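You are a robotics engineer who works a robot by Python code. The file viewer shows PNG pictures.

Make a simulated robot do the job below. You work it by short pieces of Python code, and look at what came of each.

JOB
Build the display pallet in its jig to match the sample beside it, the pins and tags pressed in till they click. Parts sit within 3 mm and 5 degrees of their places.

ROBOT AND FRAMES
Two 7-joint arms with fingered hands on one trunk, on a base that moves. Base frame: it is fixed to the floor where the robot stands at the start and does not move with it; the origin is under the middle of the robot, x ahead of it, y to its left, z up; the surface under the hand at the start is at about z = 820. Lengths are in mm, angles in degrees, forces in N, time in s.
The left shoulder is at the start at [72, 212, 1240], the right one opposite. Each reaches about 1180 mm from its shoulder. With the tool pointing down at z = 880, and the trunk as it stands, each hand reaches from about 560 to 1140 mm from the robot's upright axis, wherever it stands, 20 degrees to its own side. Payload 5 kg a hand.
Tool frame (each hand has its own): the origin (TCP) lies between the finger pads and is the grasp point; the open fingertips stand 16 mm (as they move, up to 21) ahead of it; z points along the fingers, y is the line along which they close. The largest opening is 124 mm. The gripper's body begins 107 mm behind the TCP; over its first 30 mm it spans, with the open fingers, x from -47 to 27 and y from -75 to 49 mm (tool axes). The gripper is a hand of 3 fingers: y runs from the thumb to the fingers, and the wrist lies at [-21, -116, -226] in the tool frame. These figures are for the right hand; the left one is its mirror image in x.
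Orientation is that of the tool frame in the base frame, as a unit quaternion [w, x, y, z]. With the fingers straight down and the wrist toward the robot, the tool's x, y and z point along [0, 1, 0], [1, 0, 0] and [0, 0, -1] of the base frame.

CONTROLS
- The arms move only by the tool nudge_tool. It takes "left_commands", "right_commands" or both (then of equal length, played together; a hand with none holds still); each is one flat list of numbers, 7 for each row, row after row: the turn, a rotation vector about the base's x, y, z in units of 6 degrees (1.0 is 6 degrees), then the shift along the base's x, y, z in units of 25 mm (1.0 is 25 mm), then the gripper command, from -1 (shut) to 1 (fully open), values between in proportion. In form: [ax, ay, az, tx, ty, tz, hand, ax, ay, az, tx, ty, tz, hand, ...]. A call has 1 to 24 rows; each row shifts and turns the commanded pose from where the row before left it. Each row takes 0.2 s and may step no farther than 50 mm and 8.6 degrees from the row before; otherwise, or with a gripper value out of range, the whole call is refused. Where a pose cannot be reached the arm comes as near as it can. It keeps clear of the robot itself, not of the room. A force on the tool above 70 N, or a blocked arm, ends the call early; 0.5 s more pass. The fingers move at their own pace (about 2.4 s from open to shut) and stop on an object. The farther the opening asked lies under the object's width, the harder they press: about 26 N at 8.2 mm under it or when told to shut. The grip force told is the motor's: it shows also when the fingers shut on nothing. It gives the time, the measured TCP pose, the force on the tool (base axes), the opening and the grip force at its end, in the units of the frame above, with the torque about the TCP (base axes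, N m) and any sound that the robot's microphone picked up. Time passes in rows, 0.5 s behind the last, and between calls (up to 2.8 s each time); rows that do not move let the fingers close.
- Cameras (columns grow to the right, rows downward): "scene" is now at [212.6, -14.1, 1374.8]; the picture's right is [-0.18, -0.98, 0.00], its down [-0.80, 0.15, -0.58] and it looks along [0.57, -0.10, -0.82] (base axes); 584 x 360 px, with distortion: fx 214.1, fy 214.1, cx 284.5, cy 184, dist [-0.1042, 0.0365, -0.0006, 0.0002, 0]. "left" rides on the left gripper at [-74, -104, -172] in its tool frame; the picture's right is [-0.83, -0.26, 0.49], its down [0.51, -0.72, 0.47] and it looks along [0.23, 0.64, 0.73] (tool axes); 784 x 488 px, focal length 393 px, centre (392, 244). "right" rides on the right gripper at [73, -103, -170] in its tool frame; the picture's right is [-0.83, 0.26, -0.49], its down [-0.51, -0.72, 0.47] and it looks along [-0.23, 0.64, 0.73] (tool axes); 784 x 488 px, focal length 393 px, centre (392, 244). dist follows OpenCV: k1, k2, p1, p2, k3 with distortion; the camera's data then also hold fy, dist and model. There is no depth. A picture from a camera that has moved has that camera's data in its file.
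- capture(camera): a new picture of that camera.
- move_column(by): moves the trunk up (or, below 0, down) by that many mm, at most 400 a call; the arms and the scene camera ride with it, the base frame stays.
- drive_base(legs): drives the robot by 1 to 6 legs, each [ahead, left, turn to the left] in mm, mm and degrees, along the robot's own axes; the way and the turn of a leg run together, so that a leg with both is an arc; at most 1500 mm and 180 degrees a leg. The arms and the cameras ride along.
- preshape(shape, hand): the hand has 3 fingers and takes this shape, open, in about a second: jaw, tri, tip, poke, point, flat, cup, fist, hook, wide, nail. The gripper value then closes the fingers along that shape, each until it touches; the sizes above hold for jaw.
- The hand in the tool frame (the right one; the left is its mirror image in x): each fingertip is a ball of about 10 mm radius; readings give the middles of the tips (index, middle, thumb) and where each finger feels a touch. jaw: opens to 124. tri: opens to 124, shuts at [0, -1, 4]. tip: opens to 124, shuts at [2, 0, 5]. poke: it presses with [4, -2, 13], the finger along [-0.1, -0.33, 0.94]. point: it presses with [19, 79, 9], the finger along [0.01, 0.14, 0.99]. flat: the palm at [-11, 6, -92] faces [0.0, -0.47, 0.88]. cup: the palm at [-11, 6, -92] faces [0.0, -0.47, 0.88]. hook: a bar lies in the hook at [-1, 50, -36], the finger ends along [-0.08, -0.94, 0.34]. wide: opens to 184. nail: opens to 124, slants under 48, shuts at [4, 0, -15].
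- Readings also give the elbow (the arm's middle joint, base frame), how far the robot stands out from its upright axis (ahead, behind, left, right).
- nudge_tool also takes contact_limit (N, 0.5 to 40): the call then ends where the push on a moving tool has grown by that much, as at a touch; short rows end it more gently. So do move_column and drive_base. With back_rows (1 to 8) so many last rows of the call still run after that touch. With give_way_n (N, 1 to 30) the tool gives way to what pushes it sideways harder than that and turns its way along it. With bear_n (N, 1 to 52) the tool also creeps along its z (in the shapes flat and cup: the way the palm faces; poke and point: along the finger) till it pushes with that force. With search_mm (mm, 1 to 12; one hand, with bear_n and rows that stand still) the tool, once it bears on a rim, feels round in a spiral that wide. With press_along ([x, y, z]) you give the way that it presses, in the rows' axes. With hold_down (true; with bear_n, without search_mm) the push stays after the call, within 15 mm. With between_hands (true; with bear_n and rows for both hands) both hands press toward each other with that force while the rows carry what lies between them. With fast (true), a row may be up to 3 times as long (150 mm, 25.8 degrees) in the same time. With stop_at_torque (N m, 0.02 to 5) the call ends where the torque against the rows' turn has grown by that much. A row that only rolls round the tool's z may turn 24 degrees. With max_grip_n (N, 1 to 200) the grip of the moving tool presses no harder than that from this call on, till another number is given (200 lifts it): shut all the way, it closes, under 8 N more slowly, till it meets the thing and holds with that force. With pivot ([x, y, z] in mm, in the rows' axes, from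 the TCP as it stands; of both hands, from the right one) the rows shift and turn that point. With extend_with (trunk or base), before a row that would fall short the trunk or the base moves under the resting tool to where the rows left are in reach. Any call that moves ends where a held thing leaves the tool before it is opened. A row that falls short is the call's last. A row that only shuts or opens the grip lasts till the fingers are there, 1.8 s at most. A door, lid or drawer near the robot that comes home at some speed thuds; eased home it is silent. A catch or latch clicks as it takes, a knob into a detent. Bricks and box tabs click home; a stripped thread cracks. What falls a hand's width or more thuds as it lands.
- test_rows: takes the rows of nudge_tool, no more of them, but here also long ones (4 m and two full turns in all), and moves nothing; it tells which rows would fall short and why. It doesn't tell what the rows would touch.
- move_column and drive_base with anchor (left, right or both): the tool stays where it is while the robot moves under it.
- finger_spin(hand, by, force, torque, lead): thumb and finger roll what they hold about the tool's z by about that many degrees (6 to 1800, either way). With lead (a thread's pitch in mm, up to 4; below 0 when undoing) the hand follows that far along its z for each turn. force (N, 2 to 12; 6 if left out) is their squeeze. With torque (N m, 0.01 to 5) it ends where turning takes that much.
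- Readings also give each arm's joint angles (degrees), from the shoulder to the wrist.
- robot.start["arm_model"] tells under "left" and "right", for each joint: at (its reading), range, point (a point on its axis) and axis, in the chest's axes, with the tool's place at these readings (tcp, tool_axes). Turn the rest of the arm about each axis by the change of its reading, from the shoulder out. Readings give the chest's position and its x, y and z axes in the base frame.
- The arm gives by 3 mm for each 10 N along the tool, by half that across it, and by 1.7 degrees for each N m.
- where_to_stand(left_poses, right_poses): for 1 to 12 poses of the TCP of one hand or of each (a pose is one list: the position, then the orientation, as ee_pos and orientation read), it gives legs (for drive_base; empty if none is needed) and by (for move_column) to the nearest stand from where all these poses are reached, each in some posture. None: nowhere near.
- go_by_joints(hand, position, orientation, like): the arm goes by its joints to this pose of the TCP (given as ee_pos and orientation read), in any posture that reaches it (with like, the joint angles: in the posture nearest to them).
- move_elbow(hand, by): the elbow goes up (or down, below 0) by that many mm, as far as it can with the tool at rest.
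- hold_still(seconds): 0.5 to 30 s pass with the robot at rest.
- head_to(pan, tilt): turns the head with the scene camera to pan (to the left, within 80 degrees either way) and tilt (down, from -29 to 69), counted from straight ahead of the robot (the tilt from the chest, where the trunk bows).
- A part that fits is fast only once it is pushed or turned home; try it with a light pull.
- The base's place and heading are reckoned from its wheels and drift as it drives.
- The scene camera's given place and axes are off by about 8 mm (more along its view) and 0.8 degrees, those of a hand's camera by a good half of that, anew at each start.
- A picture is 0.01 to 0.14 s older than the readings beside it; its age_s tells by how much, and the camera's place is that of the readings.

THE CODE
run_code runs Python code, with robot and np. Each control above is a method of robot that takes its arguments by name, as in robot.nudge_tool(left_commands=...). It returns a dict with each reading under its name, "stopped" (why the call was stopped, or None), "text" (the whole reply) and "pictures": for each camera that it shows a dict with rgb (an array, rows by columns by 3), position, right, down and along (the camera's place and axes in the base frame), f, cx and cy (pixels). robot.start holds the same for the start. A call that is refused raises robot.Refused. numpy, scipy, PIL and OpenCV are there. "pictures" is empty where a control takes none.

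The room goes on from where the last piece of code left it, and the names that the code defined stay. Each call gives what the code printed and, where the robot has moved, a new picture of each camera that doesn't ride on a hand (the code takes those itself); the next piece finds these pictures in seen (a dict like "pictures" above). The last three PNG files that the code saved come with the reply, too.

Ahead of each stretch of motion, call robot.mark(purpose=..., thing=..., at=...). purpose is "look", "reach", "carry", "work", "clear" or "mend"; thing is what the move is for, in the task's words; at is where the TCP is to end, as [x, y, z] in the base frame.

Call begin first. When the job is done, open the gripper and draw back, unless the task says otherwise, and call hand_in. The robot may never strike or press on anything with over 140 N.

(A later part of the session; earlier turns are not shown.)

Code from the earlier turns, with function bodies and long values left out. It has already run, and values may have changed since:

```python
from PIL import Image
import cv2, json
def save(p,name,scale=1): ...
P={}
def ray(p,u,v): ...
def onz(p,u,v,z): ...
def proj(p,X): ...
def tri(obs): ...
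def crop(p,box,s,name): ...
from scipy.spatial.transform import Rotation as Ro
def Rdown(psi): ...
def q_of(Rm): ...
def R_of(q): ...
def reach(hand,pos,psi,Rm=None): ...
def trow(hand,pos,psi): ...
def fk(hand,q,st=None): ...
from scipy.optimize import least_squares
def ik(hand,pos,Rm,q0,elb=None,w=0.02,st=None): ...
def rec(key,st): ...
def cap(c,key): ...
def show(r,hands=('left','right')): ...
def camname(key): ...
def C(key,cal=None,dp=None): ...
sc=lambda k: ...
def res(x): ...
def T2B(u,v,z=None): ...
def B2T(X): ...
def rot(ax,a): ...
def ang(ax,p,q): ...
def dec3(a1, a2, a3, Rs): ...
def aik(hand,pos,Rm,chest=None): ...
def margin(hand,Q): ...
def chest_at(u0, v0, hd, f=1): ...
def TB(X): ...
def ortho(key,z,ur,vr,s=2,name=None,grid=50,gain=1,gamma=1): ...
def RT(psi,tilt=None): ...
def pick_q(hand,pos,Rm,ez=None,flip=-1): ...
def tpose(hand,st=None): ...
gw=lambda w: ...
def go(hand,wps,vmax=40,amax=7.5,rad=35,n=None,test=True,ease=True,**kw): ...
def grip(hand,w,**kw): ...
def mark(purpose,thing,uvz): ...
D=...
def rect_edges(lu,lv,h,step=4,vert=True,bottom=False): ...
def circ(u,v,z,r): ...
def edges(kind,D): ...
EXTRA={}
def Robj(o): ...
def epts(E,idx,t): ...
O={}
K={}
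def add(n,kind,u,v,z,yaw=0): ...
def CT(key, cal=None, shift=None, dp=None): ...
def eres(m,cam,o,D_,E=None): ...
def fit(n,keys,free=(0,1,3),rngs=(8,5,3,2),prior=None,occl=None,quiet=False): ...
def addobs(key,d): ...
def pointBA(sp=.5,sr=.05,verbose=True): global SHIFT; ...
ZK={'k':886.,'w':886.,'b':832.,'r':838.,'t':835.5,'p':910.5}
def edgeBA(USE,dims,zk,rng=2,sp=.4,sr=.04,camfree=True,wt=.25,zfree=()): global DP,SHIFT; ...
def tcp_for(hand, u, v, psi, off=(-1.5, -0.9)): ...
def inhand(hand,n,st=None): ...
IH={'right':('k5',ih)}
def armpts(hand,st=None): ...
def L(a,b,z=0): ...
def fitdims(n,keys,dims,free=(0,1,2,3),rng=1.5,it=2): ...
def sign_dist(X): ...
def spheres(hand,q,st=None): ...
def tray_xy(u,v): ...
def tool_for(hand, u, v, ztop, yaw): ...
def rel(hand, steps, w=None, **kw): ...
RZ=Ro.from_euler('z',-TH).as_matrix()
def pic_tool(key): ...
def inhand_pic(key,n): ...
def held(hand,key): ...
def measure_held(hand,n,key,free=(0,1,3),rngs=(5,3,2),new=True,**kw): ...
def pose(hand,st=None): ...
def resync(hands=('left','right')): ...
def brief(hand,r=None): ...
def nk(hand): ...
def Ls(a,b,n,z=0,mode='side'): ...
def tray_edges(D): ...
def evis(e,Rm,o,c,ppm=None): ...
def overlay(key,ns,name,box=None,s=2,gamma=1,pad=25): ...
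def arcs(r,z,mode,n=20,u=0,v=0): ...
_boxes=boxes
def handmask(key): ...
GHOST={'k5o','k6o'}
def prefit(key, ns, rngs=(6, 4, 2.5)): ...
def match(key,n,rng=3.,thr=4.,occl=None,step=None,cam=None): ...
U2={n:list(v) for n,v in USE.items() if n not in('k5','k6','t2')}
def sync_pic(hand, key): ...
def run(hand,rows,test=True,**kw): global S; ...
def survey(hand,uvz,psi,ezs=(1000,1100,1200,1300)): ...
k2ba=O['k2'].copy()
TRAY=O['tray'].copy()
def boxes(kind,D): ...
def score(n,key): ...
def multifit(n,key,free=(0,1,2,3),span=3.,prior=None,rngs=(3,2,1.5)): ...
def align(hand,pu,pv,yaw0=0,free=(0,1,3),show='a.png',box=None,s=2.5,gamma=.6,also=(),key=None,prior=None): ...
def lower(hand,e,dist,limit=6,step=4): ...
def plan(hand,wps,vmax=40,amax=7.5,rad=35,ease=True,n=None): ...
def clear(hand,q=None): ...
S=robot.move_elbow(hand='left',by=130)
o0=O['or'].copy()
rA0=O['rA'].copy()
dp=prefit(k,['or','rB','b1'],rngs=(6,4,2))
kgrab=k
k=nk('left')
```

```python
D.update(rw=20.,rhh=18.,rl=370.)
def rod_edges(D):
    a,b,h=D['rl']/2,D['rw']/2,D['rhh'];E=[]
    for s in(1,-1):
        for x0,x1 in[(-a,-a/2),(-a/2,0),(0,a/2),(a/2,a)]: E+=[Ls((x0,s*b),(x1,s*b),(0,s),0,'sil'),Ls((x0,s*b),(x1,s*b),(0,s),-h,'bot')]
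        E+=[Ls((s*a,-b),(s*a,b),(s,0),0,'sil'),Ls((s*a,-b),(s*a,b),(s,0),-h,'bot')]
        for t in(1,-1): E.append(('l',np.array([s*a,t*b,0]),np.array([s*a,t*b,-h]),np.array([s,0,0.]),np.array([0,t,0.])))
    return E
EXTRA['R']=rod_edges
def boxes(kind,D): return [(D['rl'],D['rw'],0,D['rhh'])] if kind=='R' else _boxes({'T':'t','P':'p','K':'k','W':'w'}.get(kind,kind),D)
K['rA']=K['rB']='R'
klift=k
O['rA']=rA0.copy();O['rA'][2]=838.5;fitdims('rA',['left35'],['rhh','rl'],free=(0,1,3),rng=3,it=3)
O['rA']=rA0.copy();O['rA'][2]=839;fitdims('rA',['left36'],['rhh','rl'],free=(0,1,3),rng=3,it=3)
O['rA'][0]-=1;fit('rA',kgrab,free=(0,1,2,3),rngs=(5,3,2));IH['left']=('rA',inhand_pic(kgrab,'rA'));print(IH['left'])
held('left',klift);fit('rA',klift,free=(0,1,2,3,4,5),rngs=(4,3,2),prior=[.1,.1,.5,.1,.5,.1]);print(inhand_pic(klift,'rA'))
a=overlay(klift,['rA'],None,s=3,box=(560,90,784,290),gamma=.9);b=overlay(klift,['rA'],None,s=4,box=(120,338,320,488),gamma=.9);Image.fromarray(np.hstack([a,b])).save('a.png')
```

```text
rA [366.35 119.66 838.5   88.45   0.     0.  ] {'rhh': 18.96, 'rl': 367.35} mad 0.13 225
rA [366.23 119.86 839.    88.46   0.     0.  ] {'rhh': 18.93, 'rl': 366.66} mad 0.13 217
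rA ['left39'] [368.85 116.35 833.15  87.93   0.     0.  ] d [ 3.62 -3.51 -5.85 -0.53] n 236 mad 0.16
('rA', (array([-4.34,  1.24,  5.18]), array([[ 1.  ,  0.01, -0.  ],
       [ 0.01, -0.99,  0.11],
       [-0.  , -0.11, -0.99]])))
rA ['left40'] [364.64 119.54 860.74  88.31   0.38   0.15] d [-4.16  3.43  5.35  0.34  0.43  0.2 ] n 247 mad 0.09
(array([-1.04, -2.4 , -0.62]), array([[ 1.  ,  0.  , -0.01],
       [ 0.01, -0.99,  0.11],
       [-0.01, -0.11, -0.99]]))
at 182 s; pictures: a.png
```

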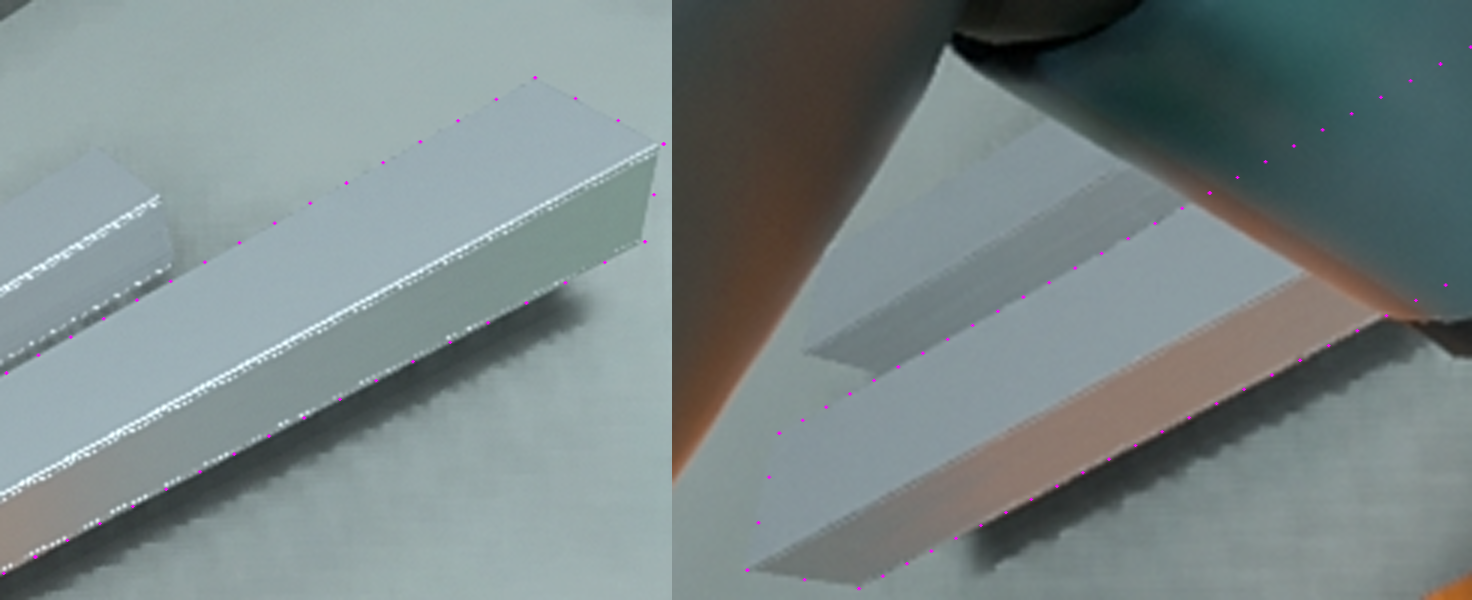

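```python
rA_now=O['rA'].copy(); GHOST|={'rA','rAo','k1o','k2o','k1','k2'}
add('rAo','R',*rA0[:4]);add('k1o','K',337.1,-130.3,887.1,-1.5);add('k2o','K',*k2ba[:4]);O['or']=o0.copy()
ZK.update(R=838.,K=887.1);O['rAo'][2]=O['rB'][2]=838.;O['k5o'][2]=O['k6o'][2]=887.1
U3={n:list(v) for n,v in U2.items()}
U3['rAo']=U3.pop('rA')+['left29','left35','left36','right20'];U3['rB']+=['left29','left35','left36','right20'];U3['k1o']=U3.pop('k1');U3['k2o']=U3.pop('k2')
U3['or']+=['left29','left35','left36'];U3['b1']+=['left35','left36'];U3['tray']+=['left29','left30','left33','left34']
DP0=dict(DP);O['tray']=TRAY.copy()
for kk in['left29','left35','left36']: DP0[kk]=prefit(kk,['or','b1']+(['tray'] if kk=='left29' else []),rngs=(4,3,2))
for kk,d in dict(left30=(2.9,1.8,.6),left33=(2.9,1.6,.5),left34=(2.4,2.6,.3)).items():
    c=CT(kk);M=np.stack([c['right'],c['down'],c['along']],1);DP0[kk]=np.r_[-M.T@d,0,0,0]
D['rhh']=18.5
for it in range(2):
    edgeBA(U3,['a','h','rl','rw','rhh','bl','bw','wl','pi','po'],['k','K','w','b','R','P','y'],sp=.8,sr=.07,rng=2.5 if it==0 else 2); DP0=dict(DP)
for n in U3:print(n,O[n][:4].round(1),end='; ')
print();print({k:v.round(2).tolist() for k,v in DP.items() if k[0]=='l'}); DP0={}
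```

```text
left29 dp [-0.83  1.65 -0.14  0.75  0.01  0.86] shift [ 1.29  1.3  -0.26] mad 0.32
left35 dp [ 1.3  -2.31 -0.96 -0.24 -0.03  1.22] shift [ 0.66 -2.49  1.14] mad 0.22
left36 dp [ 1.69 -2.66 -0.8  -0.32 -0.05  1.23] shift [ 0.89 -2.97  0.99] mad 0.21
cal [[ -0.56  -0.98   5.46   0.04   0.15   0.5 ]
 [ -0.98  -1.87 -11.27   0.19  -0.15   0.27]
 [ -6.03   4.35  14.02  -0.18   0.54   0.13]] 
sd [1.23 1.18 1.8  0.04 0.04 0.04 1.24 1.19 1.8  0.03 0.03 0.04] shift [ 0.35  0.34  0.32 -0.19]
{'a': np.float64(47.6), 'h': np.float64(67.02), 'rl': np.float64(369.58), 'rw': np.float64(19.79), 'rhh': np.float64(18.16), 'bl': np.float64(300.02), 'bw': np.float64(52.12), 'wl': np.float64(99.82), 'pi': np.float64(24.68), 'po': np.float64(27.29)} {'k': np.float64(887.09), 'K': np.float64(886.82), 'w': np.float64(886.8), 'b': np.float64(830.83), 'R': np.float64(836.74), 'P': np.float64(911.83), 'y': np.float64(839.38)}
mad 0.152 max dp [1.25 1.63 1.27 0.09 0.1  0.18]
cal [[ -0.8   -0.96   5.59   0.04   0.18   0.47]
 [ -1.08  -1.81 -11.21   0.18  -0.14   0.28]
 [ -6.04   4.49  14.13  -0.17   0.55   0.13]] 
sd [1.23 1.18 1.8  0.04 0.04 0.04 1.24 1.19 1.8  0.03 0.03 0.04] shift [ 0.46  0.28  0.28 -0.22]
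{'a': np.float64(47.6), 'h': np.float64(67.03), 'rl': np.float64(369.55), 'rw': np.float64(19.94), 'rhh': np.float64(18.15), 'bl': np.float64(299.89), 'bw': np.float64(52.08), 'wl': np.float64(99.84), 'pi': np.float64(24.68), 'po': np.float64(27.29)} {'k': np.float64(887.09), 'K': np.float64(886.72), 'w': np.float64(886.69), 'b': np.float64(830.68), 'R': np.float64(836.63), 'P': np.float64(911.68), 'y': np.float64(839.28)}
mad 0.146 max dp [1.35 1.64 1.32 0.11 0.1  0.11]
k3 [-126.1 -279.9  886.7   18.8]; k4 [-109.4 -372.1  886.7   38.9]; w1 [252.4 -97.9 886.7  74.2]; w2 [ 389.9 -511.8  886.7  -31.3]; or [298.8 164.3 830.7  89.8]; b1 [ 419.3 -279.   830.7   92.6]; rB [422.2 154.8 836.6  88.7]; p1 [ 222.7 -272.1  911.7   -6.7]; p2 [ 222.  -332.   911.7   -5.4]; p3 [ 221.3 -392.2  911.7   -6. ]; p4 [ 282.7 -272.7  911.7    6.2]; p5 [ 282.1 -332.6  911.7    5.8]; p6 [ 281.4 -392.8  911.7    3.9]; k5o [ -88.5 -497.7  886.7   26.9]; k6o [-130.9 -596.9  886.7  -17.5]; tray [  0.2   0.2 839.3  -0.6]; rAo [368.9 120.2 836.6  88.3]; k1o [ 337.9 -131.3  886.7   -1.6]; k2o [297.1 359.9 886.7   9.5]; 
{'left0': [-0.2, 0.1, -0.14, -0.05, 0.02, -0.04], 'left2': [0.01, -0.04, -0.19, -0.1, 0.01, 0.0], 'left28': [-1.09, 0.92, 0.2, 0.0, -0.1, 0.01], 'left29': [0.26, 0.35, -1.29, 0.02, 0.01, -0.05], 'left3': [0.21, -0.15, -0.17, -0.01, -0.03, -0.09], 'left30': [0.91, -0.67, -0.64, -0.04, 0.02, -0.05], 'left33': [0.07, -0.1, 0.49, 0.11, 0.06, 0.11], 'left34': [-0.52, -1.01, 0.87, 0.02, 0.05, 0.04], 'left35': [-0.13, 0.3, 0.34, 0.03, -0.02, 0.04], 'left36': [0.44, 0.22, 0.63, 0.02, -0.03, 0.04]}
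at 182 s; pictures: none, as the robot has not moved
```

```python
GHOST-={'rA','k1','k2'}; TRAY=O['tray'].copy(); D.update(rl=369.7,rw=20.,rhh=18.1)
for n,(a,b) in dict(k5=(120,-170),k6=(-120,-170),t2=(0,-85),t1=(0,85),k1=(120,170),k2=(-120,170)).items(): O[n][:2]=tray_xy(a,b)
O['rA']=rA_now.copy();fit('rA',klift,free=(0,1,2,3,5),rngs=(4,3,2),prior=[.1,.1,.3,.1,.3]);IH['left']=('rA',inhand_pic(klift,'rA'));print(IH['left'])
uv=tray_xy(-38.2,0); tg=tool_for('left',*uv,839.3+18+7,TRAY[3]+90); print(tg[:3])
survey('left',tg[:3],tg[3],(1000,1100,1200))
p=tpose('left')
go('left',[(p[0],p[1],965),(tg[0],tg[1],955,tg[3]),tg],rad=30,vmax=32); print(clear('left'))
k=nk('left');cap('left',k);held('left',k);O['tray']=TRAY.copy();multifit('tray',k,prior=[.1,.1,1,3]);fit('rA',k,free=(0,1,2,3,5),rngs=(4,3,2),prior=[.1,.1,.3,.1,.3])
overlay(k,['rA','tray'],'a.png',s=2,box=(0,0,784,488),gamma=.8);
```

```text
rA ['left40'] [364.5  122.59 862.84  88.13   0.38  -0.34] d [-0.14  3.05  2.1  -0.19 -0.5 ] n 235 mad 0.08
('rA', (array([ 2.  , -2.38, -2.73]), array([[ 1.  ,  0.01, -0.01],
       [ 0.01, -0.99,  0.1 ],
       [-0.01, -0.1 , -0.99]])))
(np.float64(-35.312390975549626), np.float64(-1.3777719934193458), np.float64(861.8475978178299))
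   left [-35.  -1. 862.] elb [-480.  334. 1003.] [ -3.  41. -27. 137.  -2. -73.  49.] {'sign': 351, 'cam_sign': 286, 'sample': 133, 'pallet': 89}
   left [-35.  -1. 862.] elb [-368.  420. 1101.] [ 18.  57. -55. 137.  -1. -74.  73.] {'sign': 351, 'cam_sign': 286, 'sample': 116, 'pallet': 89}
   left [-35.  -1. 862.] elb [-256.  439. 1200.] [ 55.  62. -96. 137.  -1. -74.  94.] {'sign': 351, 'cam_sign': 286, 'sample': 141, 'pallet': 89}
dev [ 0.6 -0.6  1.3] t=188.7 left [-34.7  -1.9 863.1  -0.4] tilt 5.9 F [0.4 1.2 0.7] w 16.3 g 25.4 q [ 26  59 -64 137  -1 -75  78] elb [-337  428 1124]
    left_touch: [[-8.4, 10.6, 3.8], [15.9, 9.8, 4.1], [-0.3, -9.5, 3.5]]
{'sign': 349, 'cam_sign': 284, 'sample': 118, 'pallet': 88}
tray left41 [  1.    -0.81 840.12  -0.68] d [ 0.76 -1.06  0.83 -0.06] inliers [241, 241, 240, 240, 155, 154, 129, 129, 88]
rA ['left41'] [-36.42   0.31 864.57  89.5    0.31  -1.01] d [-0.46 -0.05  0.6   0.22 -0.9 ] n 248 mad 0.08
at 189 s; pictures: scene, a.png
```

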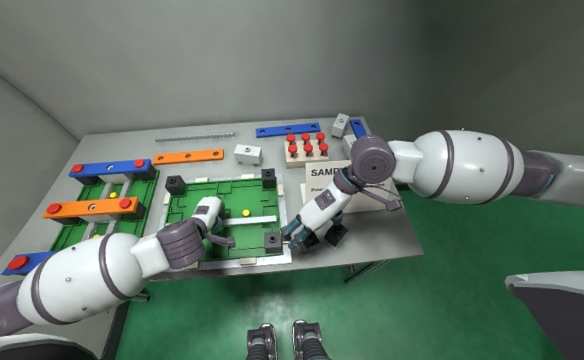

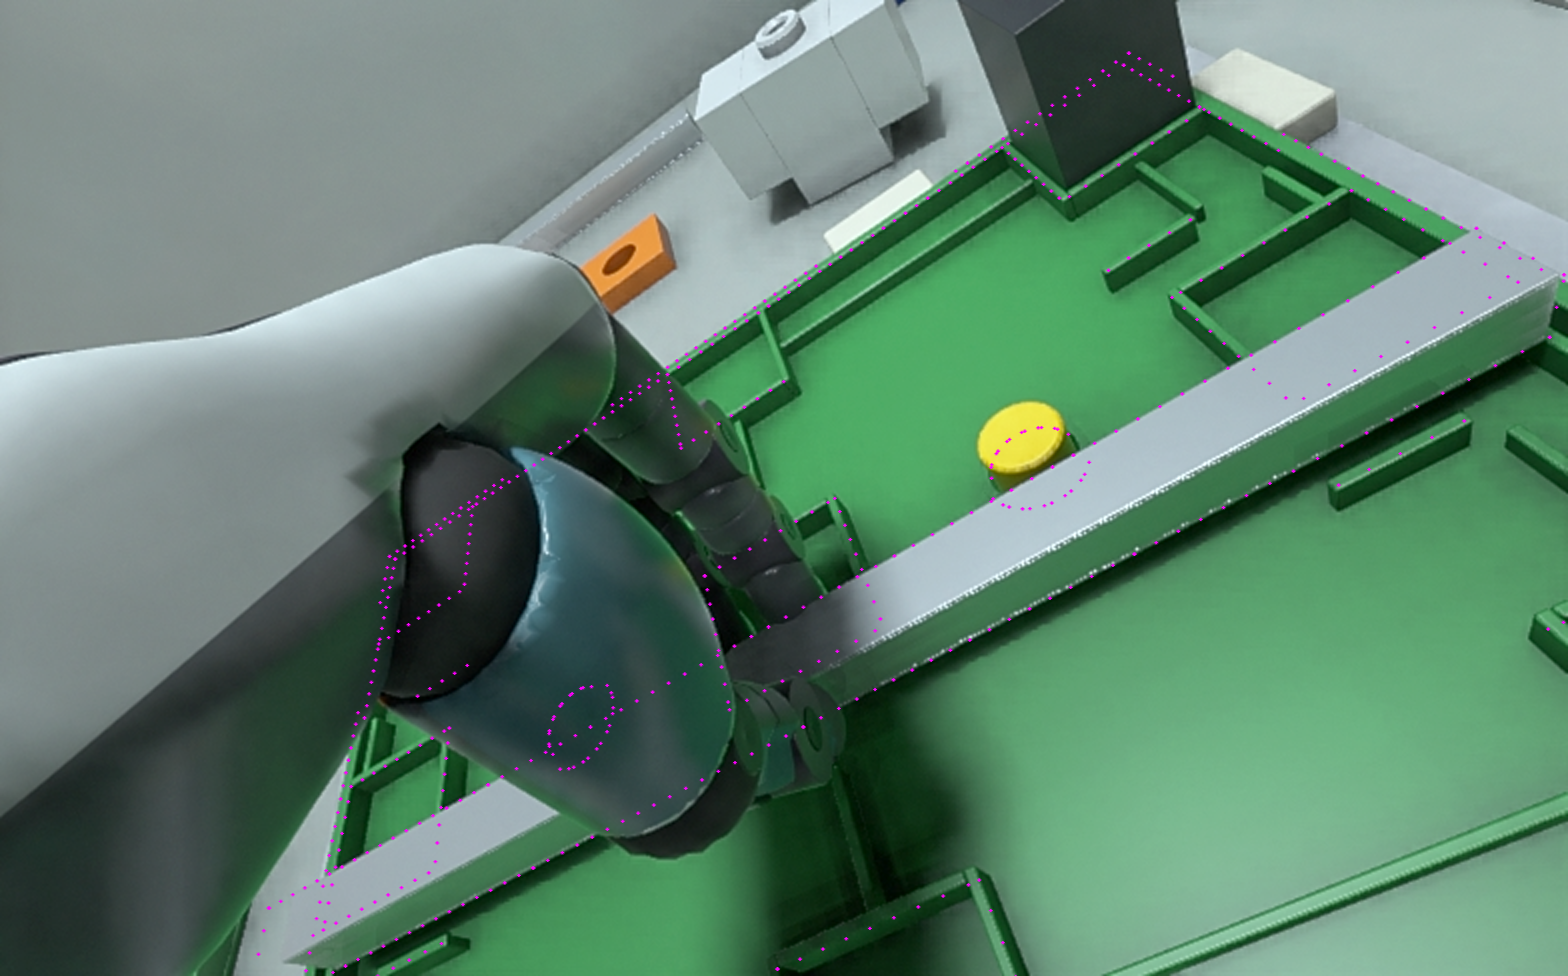

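```python
def ptfit(n,key,pairs,free=(0,1,2,3),prior=None):
    c=CT(key);free=list(free);o0=O[n].copy();Lp=np.array([p for p,_ in pairs],float);uv=np.array([q for _,q in pairs],float)
    def f(x):
        o=O[n].copy();o[free]=x;return np.r_[(proj(c,Lp@Robj(o).T+o[:3])-uv).ravel(),(x-o0[free])*(0.01 if prior is None else np.array(prior))]
    s=least_squares(f,O[n][free]);O[n]=O[n].copy();O[n][free]=s.x;print(n,'points',O[n],'res',np.abs(s.fun).max().round(2))
a=D['rl']/2;O['rA'][5]=0
ptfit('rA',k,[((a,10,0),(287/2,962/2)),((-a,-10,0),(1474/2,229/2)),((-a,10,0),(1560/2,275/2)),((-a,10,-18),(1551/2,337/2))])
fit('rA',k,free=(0,1,2,3,4,5),rngs=(3,2,1.5),prior=[.1,.1,.1,.1,.5,.5])
a_=overlay(k,['rA','tray'],None,s=4,box=(600,60,784,260),gamma=.9);b_=overlay(k,['rA','tray'],None,s=5,box=(110,328,290,488),gamma=.9);Image.fromarray(np.hstack([a_,b_])).save('a.png')
# end stops
D.update(si=186.5,so=189.)
def stops(D):
    E=[]
    for s in(1,-1):
        for t in(1,-1): E+=[Ls((t*30,s*D['si']),(t*48,s*D['si']),(0,-s)),Ls((t*30,s*D['so']),(t*48,s*D['so']),(0,s))]
    return E
EXTRA['Y']=lambda D: tray_edges(D)+stops(D)
Tk=O['tray'].copy();GH=set(GHOST);GHOST|={'rA','t1','t2','k5','k6','k1','k2'};K['tray']='Y'
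for kk in['right7','left34']:
    O['tray']=TRAY+([2,2,0,0,0,0] if kk[0]=='l' else 0);fit('tray',kk,free=(0,1,2,3),rngs=(3,2),quiet=True);fitdims('tray',[kk],['si','so'] ,free=(0,1,2,3),rng=2.5)
GHOST.clear();GHOST|=GH;O['tray']=Tk;K['tray']='y'
```

```text
rA points [-32.13  -4.04 857.89  89.63   0.31   0.  ] res 1.29
rA ['left41'] [-36.38   0.41 864.5   89.45   0.23  -1.03] d [-4.25  4.45  6.61 -0.18 -0.08 -1.03] n 245 mad 0.07
tray [  0.87   0.6  839.    -0.6    0.     0.  ] {'si': 185.3, 'so': 189.93} mad 0.08 599
tray [  0.56   1.57 839.27  -0.54   0.     0.  ] {'si': 184.49, 'so': 189.96} mad 0.12 388
at 189 s; pictures: a.png
```

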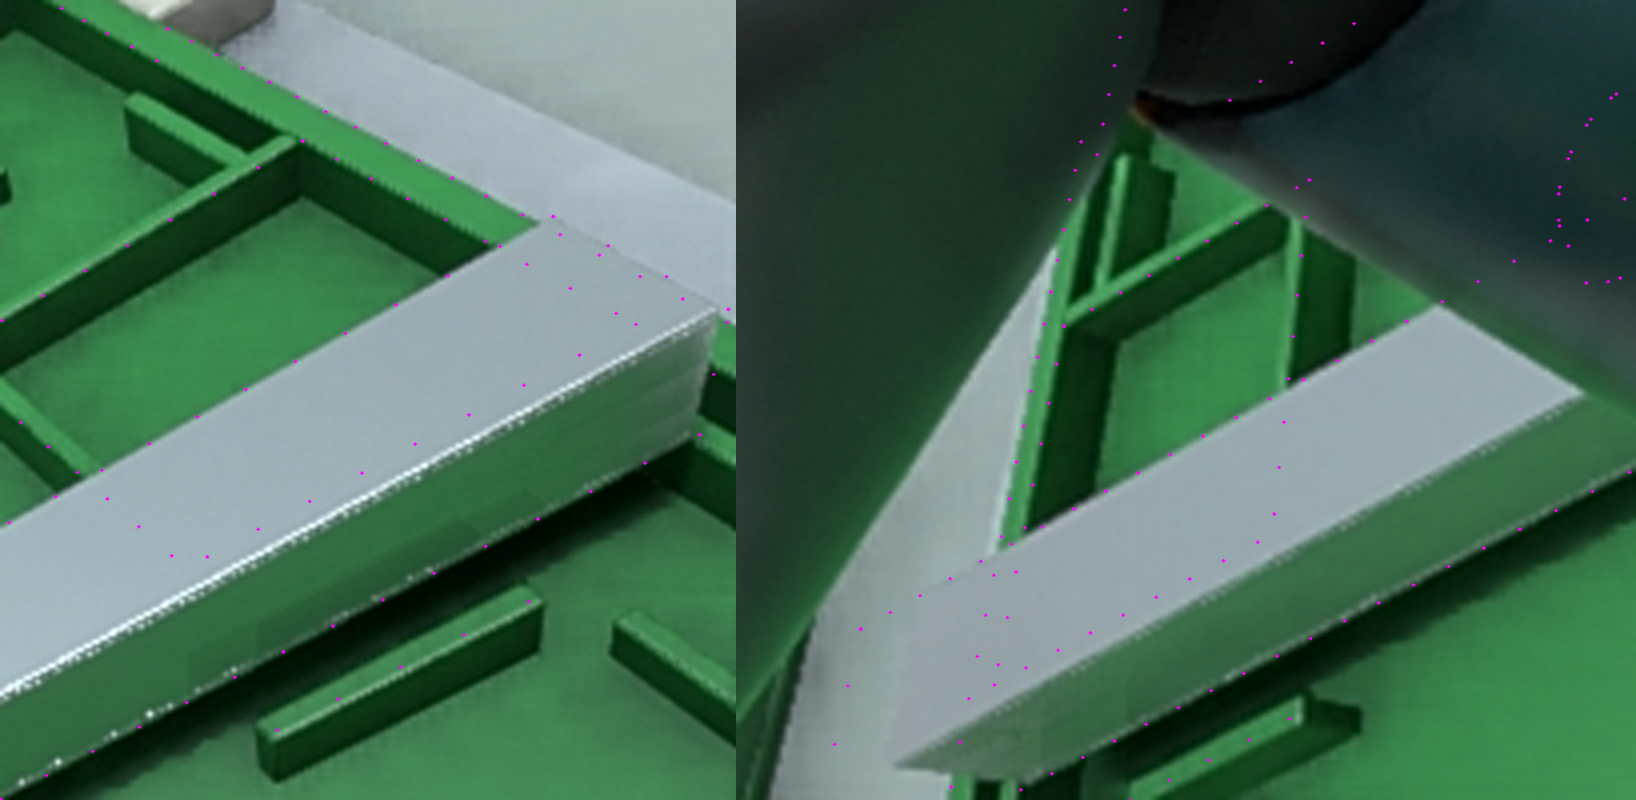

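```python
k41=k; Tk=O['tray'].copy(); O['or'][:4]=[298.8,164.3,830.7,89.8]
def rod_on_table(key,dp,zt,init):
    global DP0
    DP0={key:dp};cam=CT(key,dp=dp);O['rA']=np.array(init,float)
    for rg in(4,3,2,2):
        m=match(key,'rA',rg,thr=2.5,cam=cam);E0=edges('R',D);endw=np.array([3. if abs(E0[i][1][0]-E0[i][2][0])<1 else 1. for i in m['idx']])
        def f(x):
            D_=dict(D,rl=x[3],rhh=x[4]);return eres(m,cam,np.array([x[0],x[1],zt+x[4],x[2],0,0]),D_)*endw
        s=least_squares(f,[*O['rA'][:2],O['rA'][3],D['rl'],D['rhh']],loss='cauchy',f_scale=.6);x=s.x;D.update(rl=x[3],rhh=x[4]);O['rA']=np.array([x[0],x[1],zt+x[4],x[2],0,0])
    DP0={};print(key,O['rA'],'L %.1f h %.2f mad %.2f ends %d'%(D['rl'],D['rhh'],np.median(np.abs(s.fun)),(endw>1).sum()))
GHOST|={'rAo'}
for kk in['left35','left36','left28','left3']:
    D.update(rl=368,rhh=19);rod_on_table(kk,DP[kk],819.7,[368.5,120.5,838.7,88.3,0,0])
O['rA']=np.array([366,120,838.7,88.3,0,0]);dp39=prefit('left39',['or','b1'],rngs=(5,3,2));D.update(rl=368,rhh=19);rod_on_table('left39',dp39,819.7,[366.5,120.5,838.7,88.3,0,0])
DP0={};c=CT('left39',dp=dp39);print('shift',c['position']-CT('left39')['position'])
```

```text
left35 [367.92 118.91 838.39  88.23   0.     0.  ] L 364.9 h 18.69 mad 0.19 ends 21
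left36 [367.9  118.65 838.36  88.24   0.     0.  ] L 364.6 h 18.66 mad 0.17 ends 19
left28 [368.08 121.   837.76  88.14   0.     0.  ] L 369.2 h 18.06 mad 0.27 ends 20
left3 [367.99 120.3  839.06  88.34   0.     0.  ] L 368.3 h 19.36 mad 0.10 ends 12
left39 dp [ 6.71  5.12 -4.14  1.7  -2.27 -0.3 ] shift [-7.87 -3.74 -3.54] mad 0.18
left39 [368.01 125.59 838.56  87.52   0.     0.  ] L 378.2 h 18.86 mad 0.25 ends 13
shift [-7.87 -3.74 -3.54]
at 189 s; pictures: none, as the robot has not moved
```

```python
D.update(rl=369.5,rhh=19.)
def fit_rod(n,key,pts=(),fith=False,roll=None,rngs=(3,2,1.5),quiet=False):
    cam=CT(key);o0=O[n].copy()
    for rg in rngs:
        m=match(key,n,rg,thr=2.5,cam=cam);E0=edges('R',D);endw=np.array([3. if abs(E0[i][1][0]-E0[i][2][0])<1 else .6 for i in m['idx']])
        def f(x):
            D_=dict(D,rhh=x[5]) if fith else D;o=np.r_[x[:5],o0[5] if roll is None else roll]
            e=[eres(m,cam,o,D_)*endw,[(x[5]-D['rhh'])*.01,(x[4]-o0[4])*.5]]
            for (sa,sb,sz),q in pts: e.append((proj(cam,Robj(o)@[sa*(D_['rl']/2-.3),sb*(D_['rw']/2-.3),-.3 if sz==0 else .3-D_['rhh']]+o[:3])-q)*2)
            return np.concatenate(e)
        s=least_squares(f,np.r_[O[n][:5],D['rhh']],loss='soft_l1',f_scale=.6);O[n]=np.r_[s.x[:5],o0[5] if roll is None else roll]
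        if fith:D['rhh']=s.x[5]
    print(key,O[n],'h %.2f mad %.2f ends %d'%(D['rhh'],np.median(np.abs(s.fun)),(endw>1).sum()),'pts',s.fun[len(s.fun)-2*len(pts):]/2 if len(pts) else '')
pts41=[((1,-1,0),(146.8,447)),((1,1,0),(141.4,481.6)),((1,1,1),(168.4,484.4)),((-1,-1,0),(737.3,114.8)),((-1,1,0),(779.3,138.3)),((-1,1,1),(773.8,170))]
O['rA']=np.array([-33.5,-3,860,89.5,0,0]);O['tray']=Tk.copy()
fit_rod('rA',k41,pts41,fith=True,roll=0)
print('slot',tray_xy(-38.2,0),O['tray'])
ims=[]
for kk in('left39','left41'):
    r_=P[kk]['rgb'];ims.append(np.hstack([cv2.resize(r_[100:190,714:784],None,fx=7,fy=7,interpolation=cv2.INTER_CUBIC),cv2.resize(r_[398:488,125:195],None,fx=7,fy=7,interpolation=cv2.INTER_CUBIC)]))
ims.append(np.hstack([overlay(k41,['rA'],None,s=7,box=(714,100,784,190)),overlay(k41,['rA'],None,s=7,box=(125,398,195,488))]))
Image.fromarray(np.hstack([ims[0][:,:490],ims[2][:,:490],ims[0][:,490:],ims[2][:,490:]])).save('a.png')
```

```text
left41 [-32.51  -3.1  859.82  89.48   0.27   0.  ] h 19.62 mad 0.06 ends 22 pts [ 1.05  0.27 -0.9  -1.33 -0.14  0.22  0.3   0.75 -0.71 -1.58 -1.48 -1.12]
slot [-37.19  -0.36] [  1.    -0.81 840.12  -0.68   0.     0.  ]
at 189 s; pictures: a.png
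```

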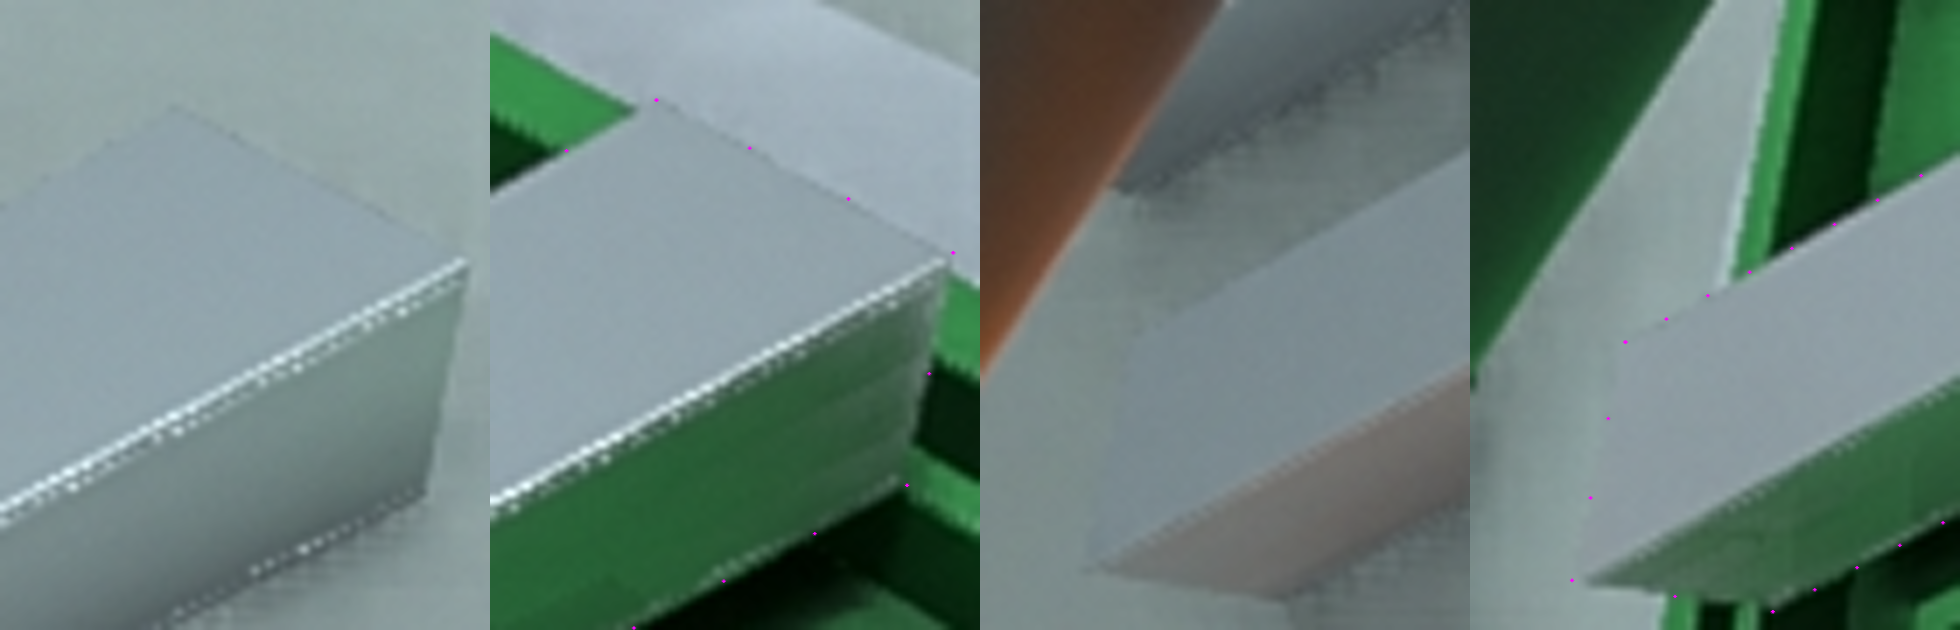

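```python
S=robot.hold_still(seconds=0.6); brief('left'); print(S['left_torque'],pic_tool(k41)[0],inhand_pic(k41,'rA')[0])
k=nk('left');cap('left',k)
for L_ in(366,368,369.5):
    D.update(rl=L_,rhh=19.6);O['rA']=np.array([-33.5,-3,860,89.5,0,0]);fit_rod('rA',k41,pts41,fith=True,roll=0);print(L_,'bottom above rim',O['rA'][2]-D['rhh']-Tk[2])
crop(P[k],(560,90,784,290),6,'a.png')
```

```text
t=191.7 left [-34.7  -1.9 863.1  -0.4] tilt 5.9 F [0.4 0.3 0.3] w 16.3 g 25.9 q [ 26  59 -64 137  -1 -75  78] elb [-337  428 1124]
    left_touch: [[-8.2, 9.3, 3.5], [15.9, 9.5, 4.3], [0.1, -10.6, 3.9]]
[-0.03, -0.08, 0.02] [-33.31  -1.67 861.51] [-1.42  0.63  1.77]
left41 [-33.43  -4.42 861.04  89.63   0.48   0.  ] h 19.37 mad 0.09 ends 21 pts [ 1.12  0.05 -0.86 -1.18 -0.2   0.4   0.17  0.82 -0.57 -1.5  -1.46 -1.22]
366 bottom above rim 1.5446148276320173
left41 [-32.89  -3.69 860.33  89.55   0.37   0.  ] h 19.52 mad 0.07 ends 22 pts [ 1.09  0.15 -0.86 -1.29 -0.15  0.28  0.25  0.79 -0.65 -1.54 -1.47 -1.16]
368 bottom above rim 0.6915765983455913
left41 [-32.51  -3.1  859.82  89.48   0.27   0.  ] h 19.62 mad 0.06 ends 22 pts [ 1.05  0.27 -0.9  -1.33 -0.14  0.22  0.3   0.75 -0.71 -1.58 -1.48 -1.12]
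369.5 bottom above rim 0.08191836268247243
at 192 s; pictures: scene, a.png
```

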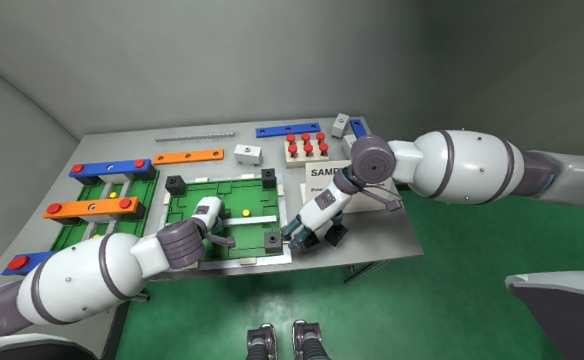

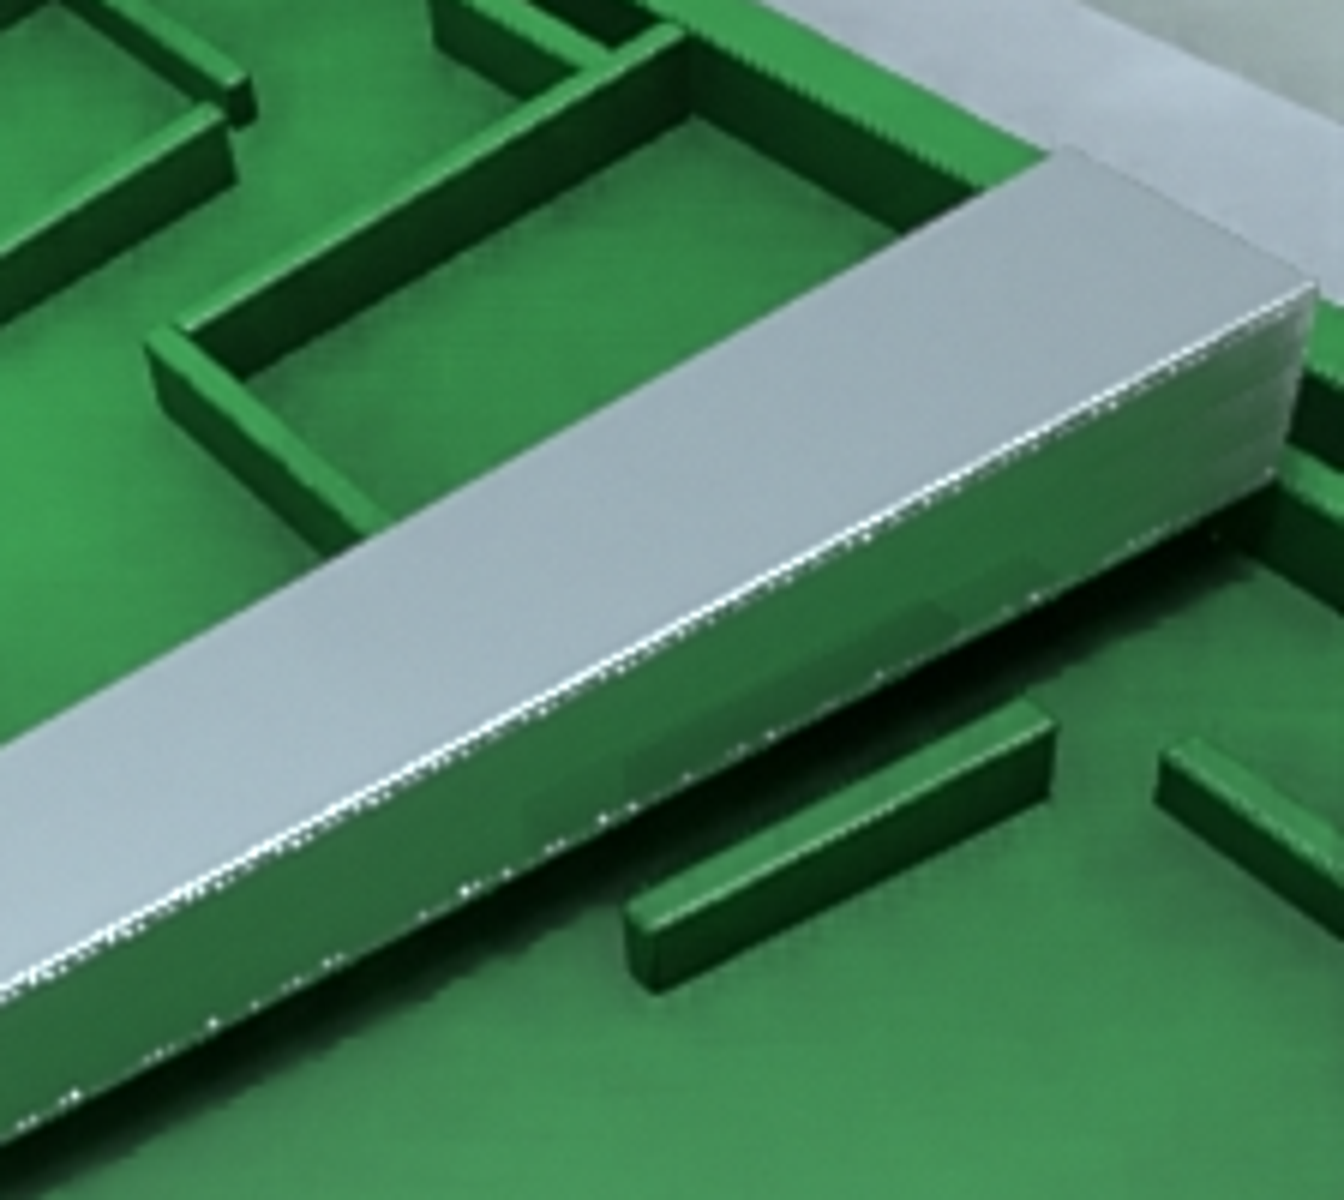

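```python
D.update(rl=369.5,rhh=19.6);IH['left']=('rA',inhand_pic(k41,'rA'))
rel('left',[(0,0,2),(-2.4,1.4,.5,-.08),(-2.3,1.3,0,-.08),(0,0,-1.5)]+[(0,0,-2)]*7,contact_limit=6)
def rod_check(n,su,show=True):
    k=nk('left');cap('left',k);held('left',k);O['tray']=TRAY.copy();multifit('tray',k,prior=[.1,.1,1,3]);o=O[n].copy();fit_rod(n,k,roll=o[5])
    e=np.r_[tray_xy(su,0)-O[n][:2],O['tray'][3]+90-O[n][3]];print('error',e,'bottom above rim %.1f'%(O[n][2]-D['rhh']-O['tray'][2]),'pitch',O[n][4],'d',(O[n]-o)[:4])
    if show:
        a_=overlay(k,[n,'tray'],None,s=3,box=(580,80,784,280),gamma=.8);b_=overlay(k,[n,'tray'],None,s=4,box=(120,338,300,488),gamma=.8);Image.fromarray(np.hstack([a_,b_])).save('a.png')
    return e
e=rod_check('rA',-38.2)
```

```text
dev [ 1.8 -0.   6.8] t=196.5 left [-38.    1.1 856.1  -0.4] tilt 5.9 F [ 0.8  0.  -2.6] w 15.9 g 24.2 q [ 26  60 -63 137  -2 -74  78] elb [-345  427 1124]
    STOP stopped in row 9 (left hand): the force on the tool changed by as much as was asked; the c
    left_touch: [[-8.5, 10.3, 4.1], [14.8, 10.0, 3.8], [-0.1, -10.1, 4.5]]
tray left43 [ -0.12  -0.81 839.78  -0.6 ] d [-0.36 -1.05  0.49  0.02] inliers [281, 281, 281, 281, 281, 273, 177, 164, 164]
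left43 [-37.69  -0.6  853.73  89.78   0.55   0.13] h 19.60 mad 0.06 ends 23 pts 
error [-0.62  0.19 -0.37] bottom above rim -5.7 pitch 0.5465934904306075 d [ 0.04 -0.42 -0.17  0.3 ]
at 197 s; pictures: scene, a.png
```

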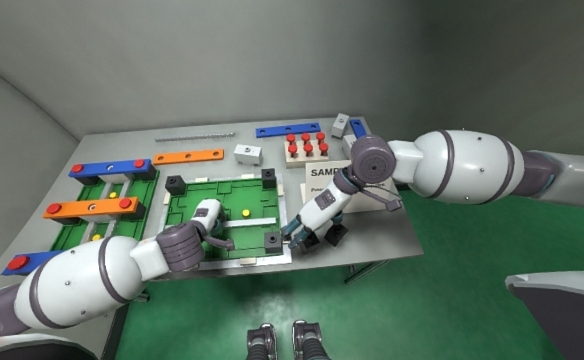

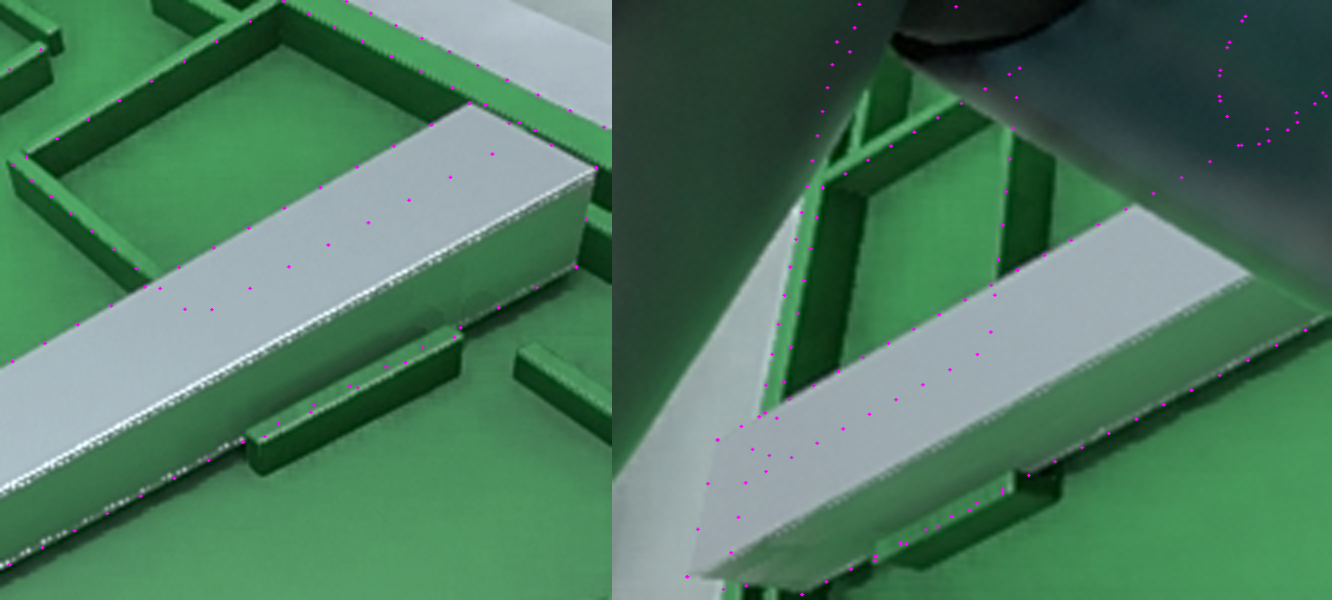

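```python
mark('clear','rod',(-38,0,940))
grip('left',30)
O['tray']=TRAY.copy();O['rA']=np.r_[tray_xy(-38.2,0),851,TRAY[3]+90,0,0]
def RTt(psi,tilt):
    # tilt>0 leans the wrist toward the thumb side
    Rm=RT(psi); return Rm@Ro.from_euler('x',-tilt,degrees=True).as_matrix()
print(np.round(RZ@RTt(0,6),2),np.round(RZ@pose('left')[1],2))
O['rB'][2]=838.5
o=O['rB'];psi=o[3]-90;uv=tcp_for('left',o[0],o[1],psi,off=(-1,0));RB=RTt(psi,3)
mark('reach','rod',(*uv,839))
p=tpose('left')
go('left',[(p[0],p[1],935),(uv[0],uv[1],935,RB,38),(*uv,862,RB,38)],rad=35); print(clear('left'))
k=nk('left');cap('left',k);fit('rB',k,free=(0,1,3),rngs=(6,4),quiet=True);fit_rod('rB',k,roll=0);print(pic_tool(k)[0],inhand_pic(k,'rB')[0])
overlay(k,['rB'],'a.png',s=1.5,box=(0,0,784,488),gamma=.9);
```

```text
dev [-1.3 -0.5  2.1] t=198.4 left [-39.2   0.6 858.2  -0.4] tilt 5.8 F [ 0.7 -0.   0.9] w 31.7 g 0.1 q [ 26  60 -63 137  -2 -74  78] elb [-345  427 1124]
    left_touch: [None, None, [-1.2, -31.5, 15.2]]
[[ 0.    0.99  0.1 ]
 [ 1.   -0.   -0.  ]
 [ 0.    0.1  -0.99]] [[ 0.01  0.99  0.1 ]
 [ 1.   -0.01 -0.01]
 [-0.    0.1  -0.99]]
dev [-0.9  0.8 -1.1] t=202.5 left [421.3 154.6 860.9  -1.2] tilt 3.0 F [ 0.3 -0.2  0.7] w 37.0 g 0.0 q [ 59  39 -57  67  43 -47  28] elb [-126  308 1143]
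{'sign': 466, 'cam_sign': 411, 'sample': 111, 'pallet': 106}
left44 [422.59 153.3  837.09  88.66   0.23   0.  ] h 19.60 mad 0.12 ends 16 pts 
[421.79 154.01 861.33] [-0.7  -0.47 24.25]
at 203 s; pictures: scene, a.png
```

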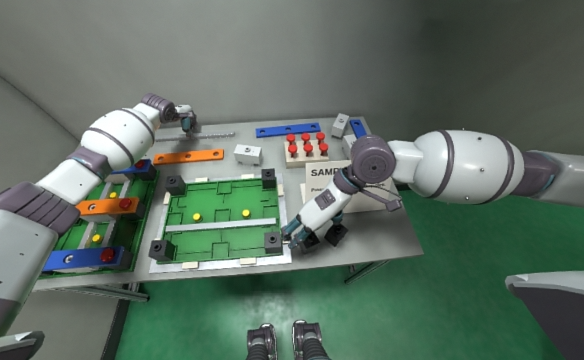

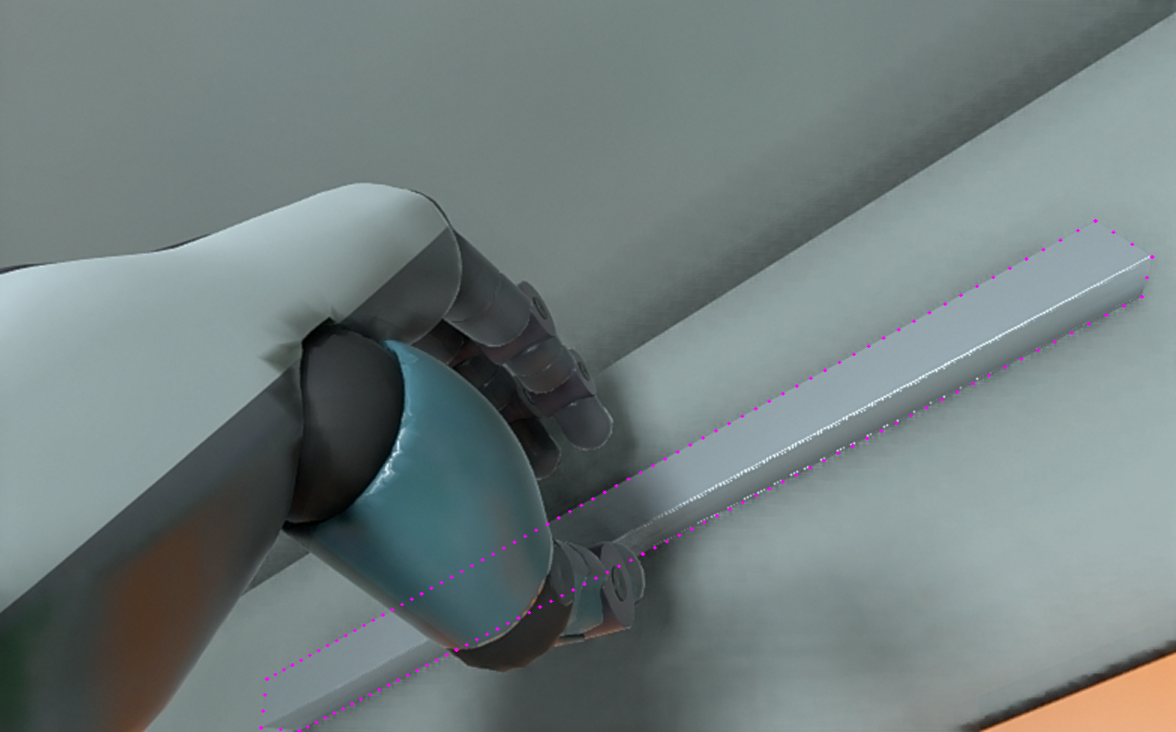

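```python
rel('left',[(0,-.5,-6),(0,-.5,-8),(0,0,-5),(0,0,-2.5),(0,0,-1.2)],w=34,contact_limit=4)
grip('left',8)
k=nk('left');cap('left',k);fit_rod('rB',k,roll=0);IH['left']=('rB',inhand_pic(k,'rB'));print(IH['left'][1][0])
assert all(t is not None for t in S['left_touch'])
uv=tray_xy(38.2,0); tg=tool_for('left',*uv,839.8+19.6+6,TRAY[3]+90); print(tg[:3])
mark('carry','rod',(tg[0],tg[1],855))
p=tpose('left')
go('left',[(p[0],p[1],965),(tg[0],tg[1],955,tg[3]),tg],rad=30,vmax=32); print(clear('left'))
e=rod_check('rB',38.2)
```

```text
dev [-2.3  0.1  1.2] t=206.2 left [419.7 153.2 840.1  -1.2] tilt 3.0 F [-0.1  0.2  0.4] w 34.8 g 0.1 q [ 58  38 -57  65  42 -45  28] elb [-124  302 1134]
dev [-0.5  0.6 -1.1] t=207.8 left [420.6 153.8 838.2  -1.2] tilt 3.0 F [ 0.1 -0.3  0.2] w 16.2 g 26.0 q [ 58  38 -57  65  42 -45  27] elb [-124  302 1134]
    left_touch: [[-8.9, 8.5, 3.8], [15.9, 8.6, 3.9], [0.9, -11.6, 3.6]]
left45 [421.9  156.77 837.49  87.67  -0.82   0.  ] h 19.60 mad 0.44 ends 20 pts 
[ 2.7   1.63 -0.43]
(np.float64(36.860467921880314), np.float64(-2.8772035797915017), np.float64(864.8474895261387))
dev [-0.7 -1.9  0.8] t=212.9 left [ 36.2  -4.8 865.6  -0. ] tilt 3.1 F [-0.6  0.1 -3. ] w 15.2 g 24.0 q [ 35  56 -63 130  10 -75  72] elb [-292  410 1116]
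    left_touch: [[-8.8, 8.2, 3.9], [15.0, 9.3, 5.2], [-0.1, -11.0, 3.2]]
{'sign': 307, 'cam_sign': 237, 'sample': 113, 'pallet': 93}
tray left46 [ -1.05  -1.89 839.67  -0.59] d [-1.29 -2.13  0.39  0.03] inliers [260, 260, 162, 157, 155, 135, 135, 85, 82]
left46 [ 35.67  -3.11 865.88  89.37  -0.52  -0.16] h 19.60 mad 0.41 ends 14 pts 
error [1.48 0.83 0.04] bottom above rim 6.6 pitch -0.5205188231694492 d [-1.28 -0.44  0.93  0.41]
at 213 s; pictures: scene, a.png
```

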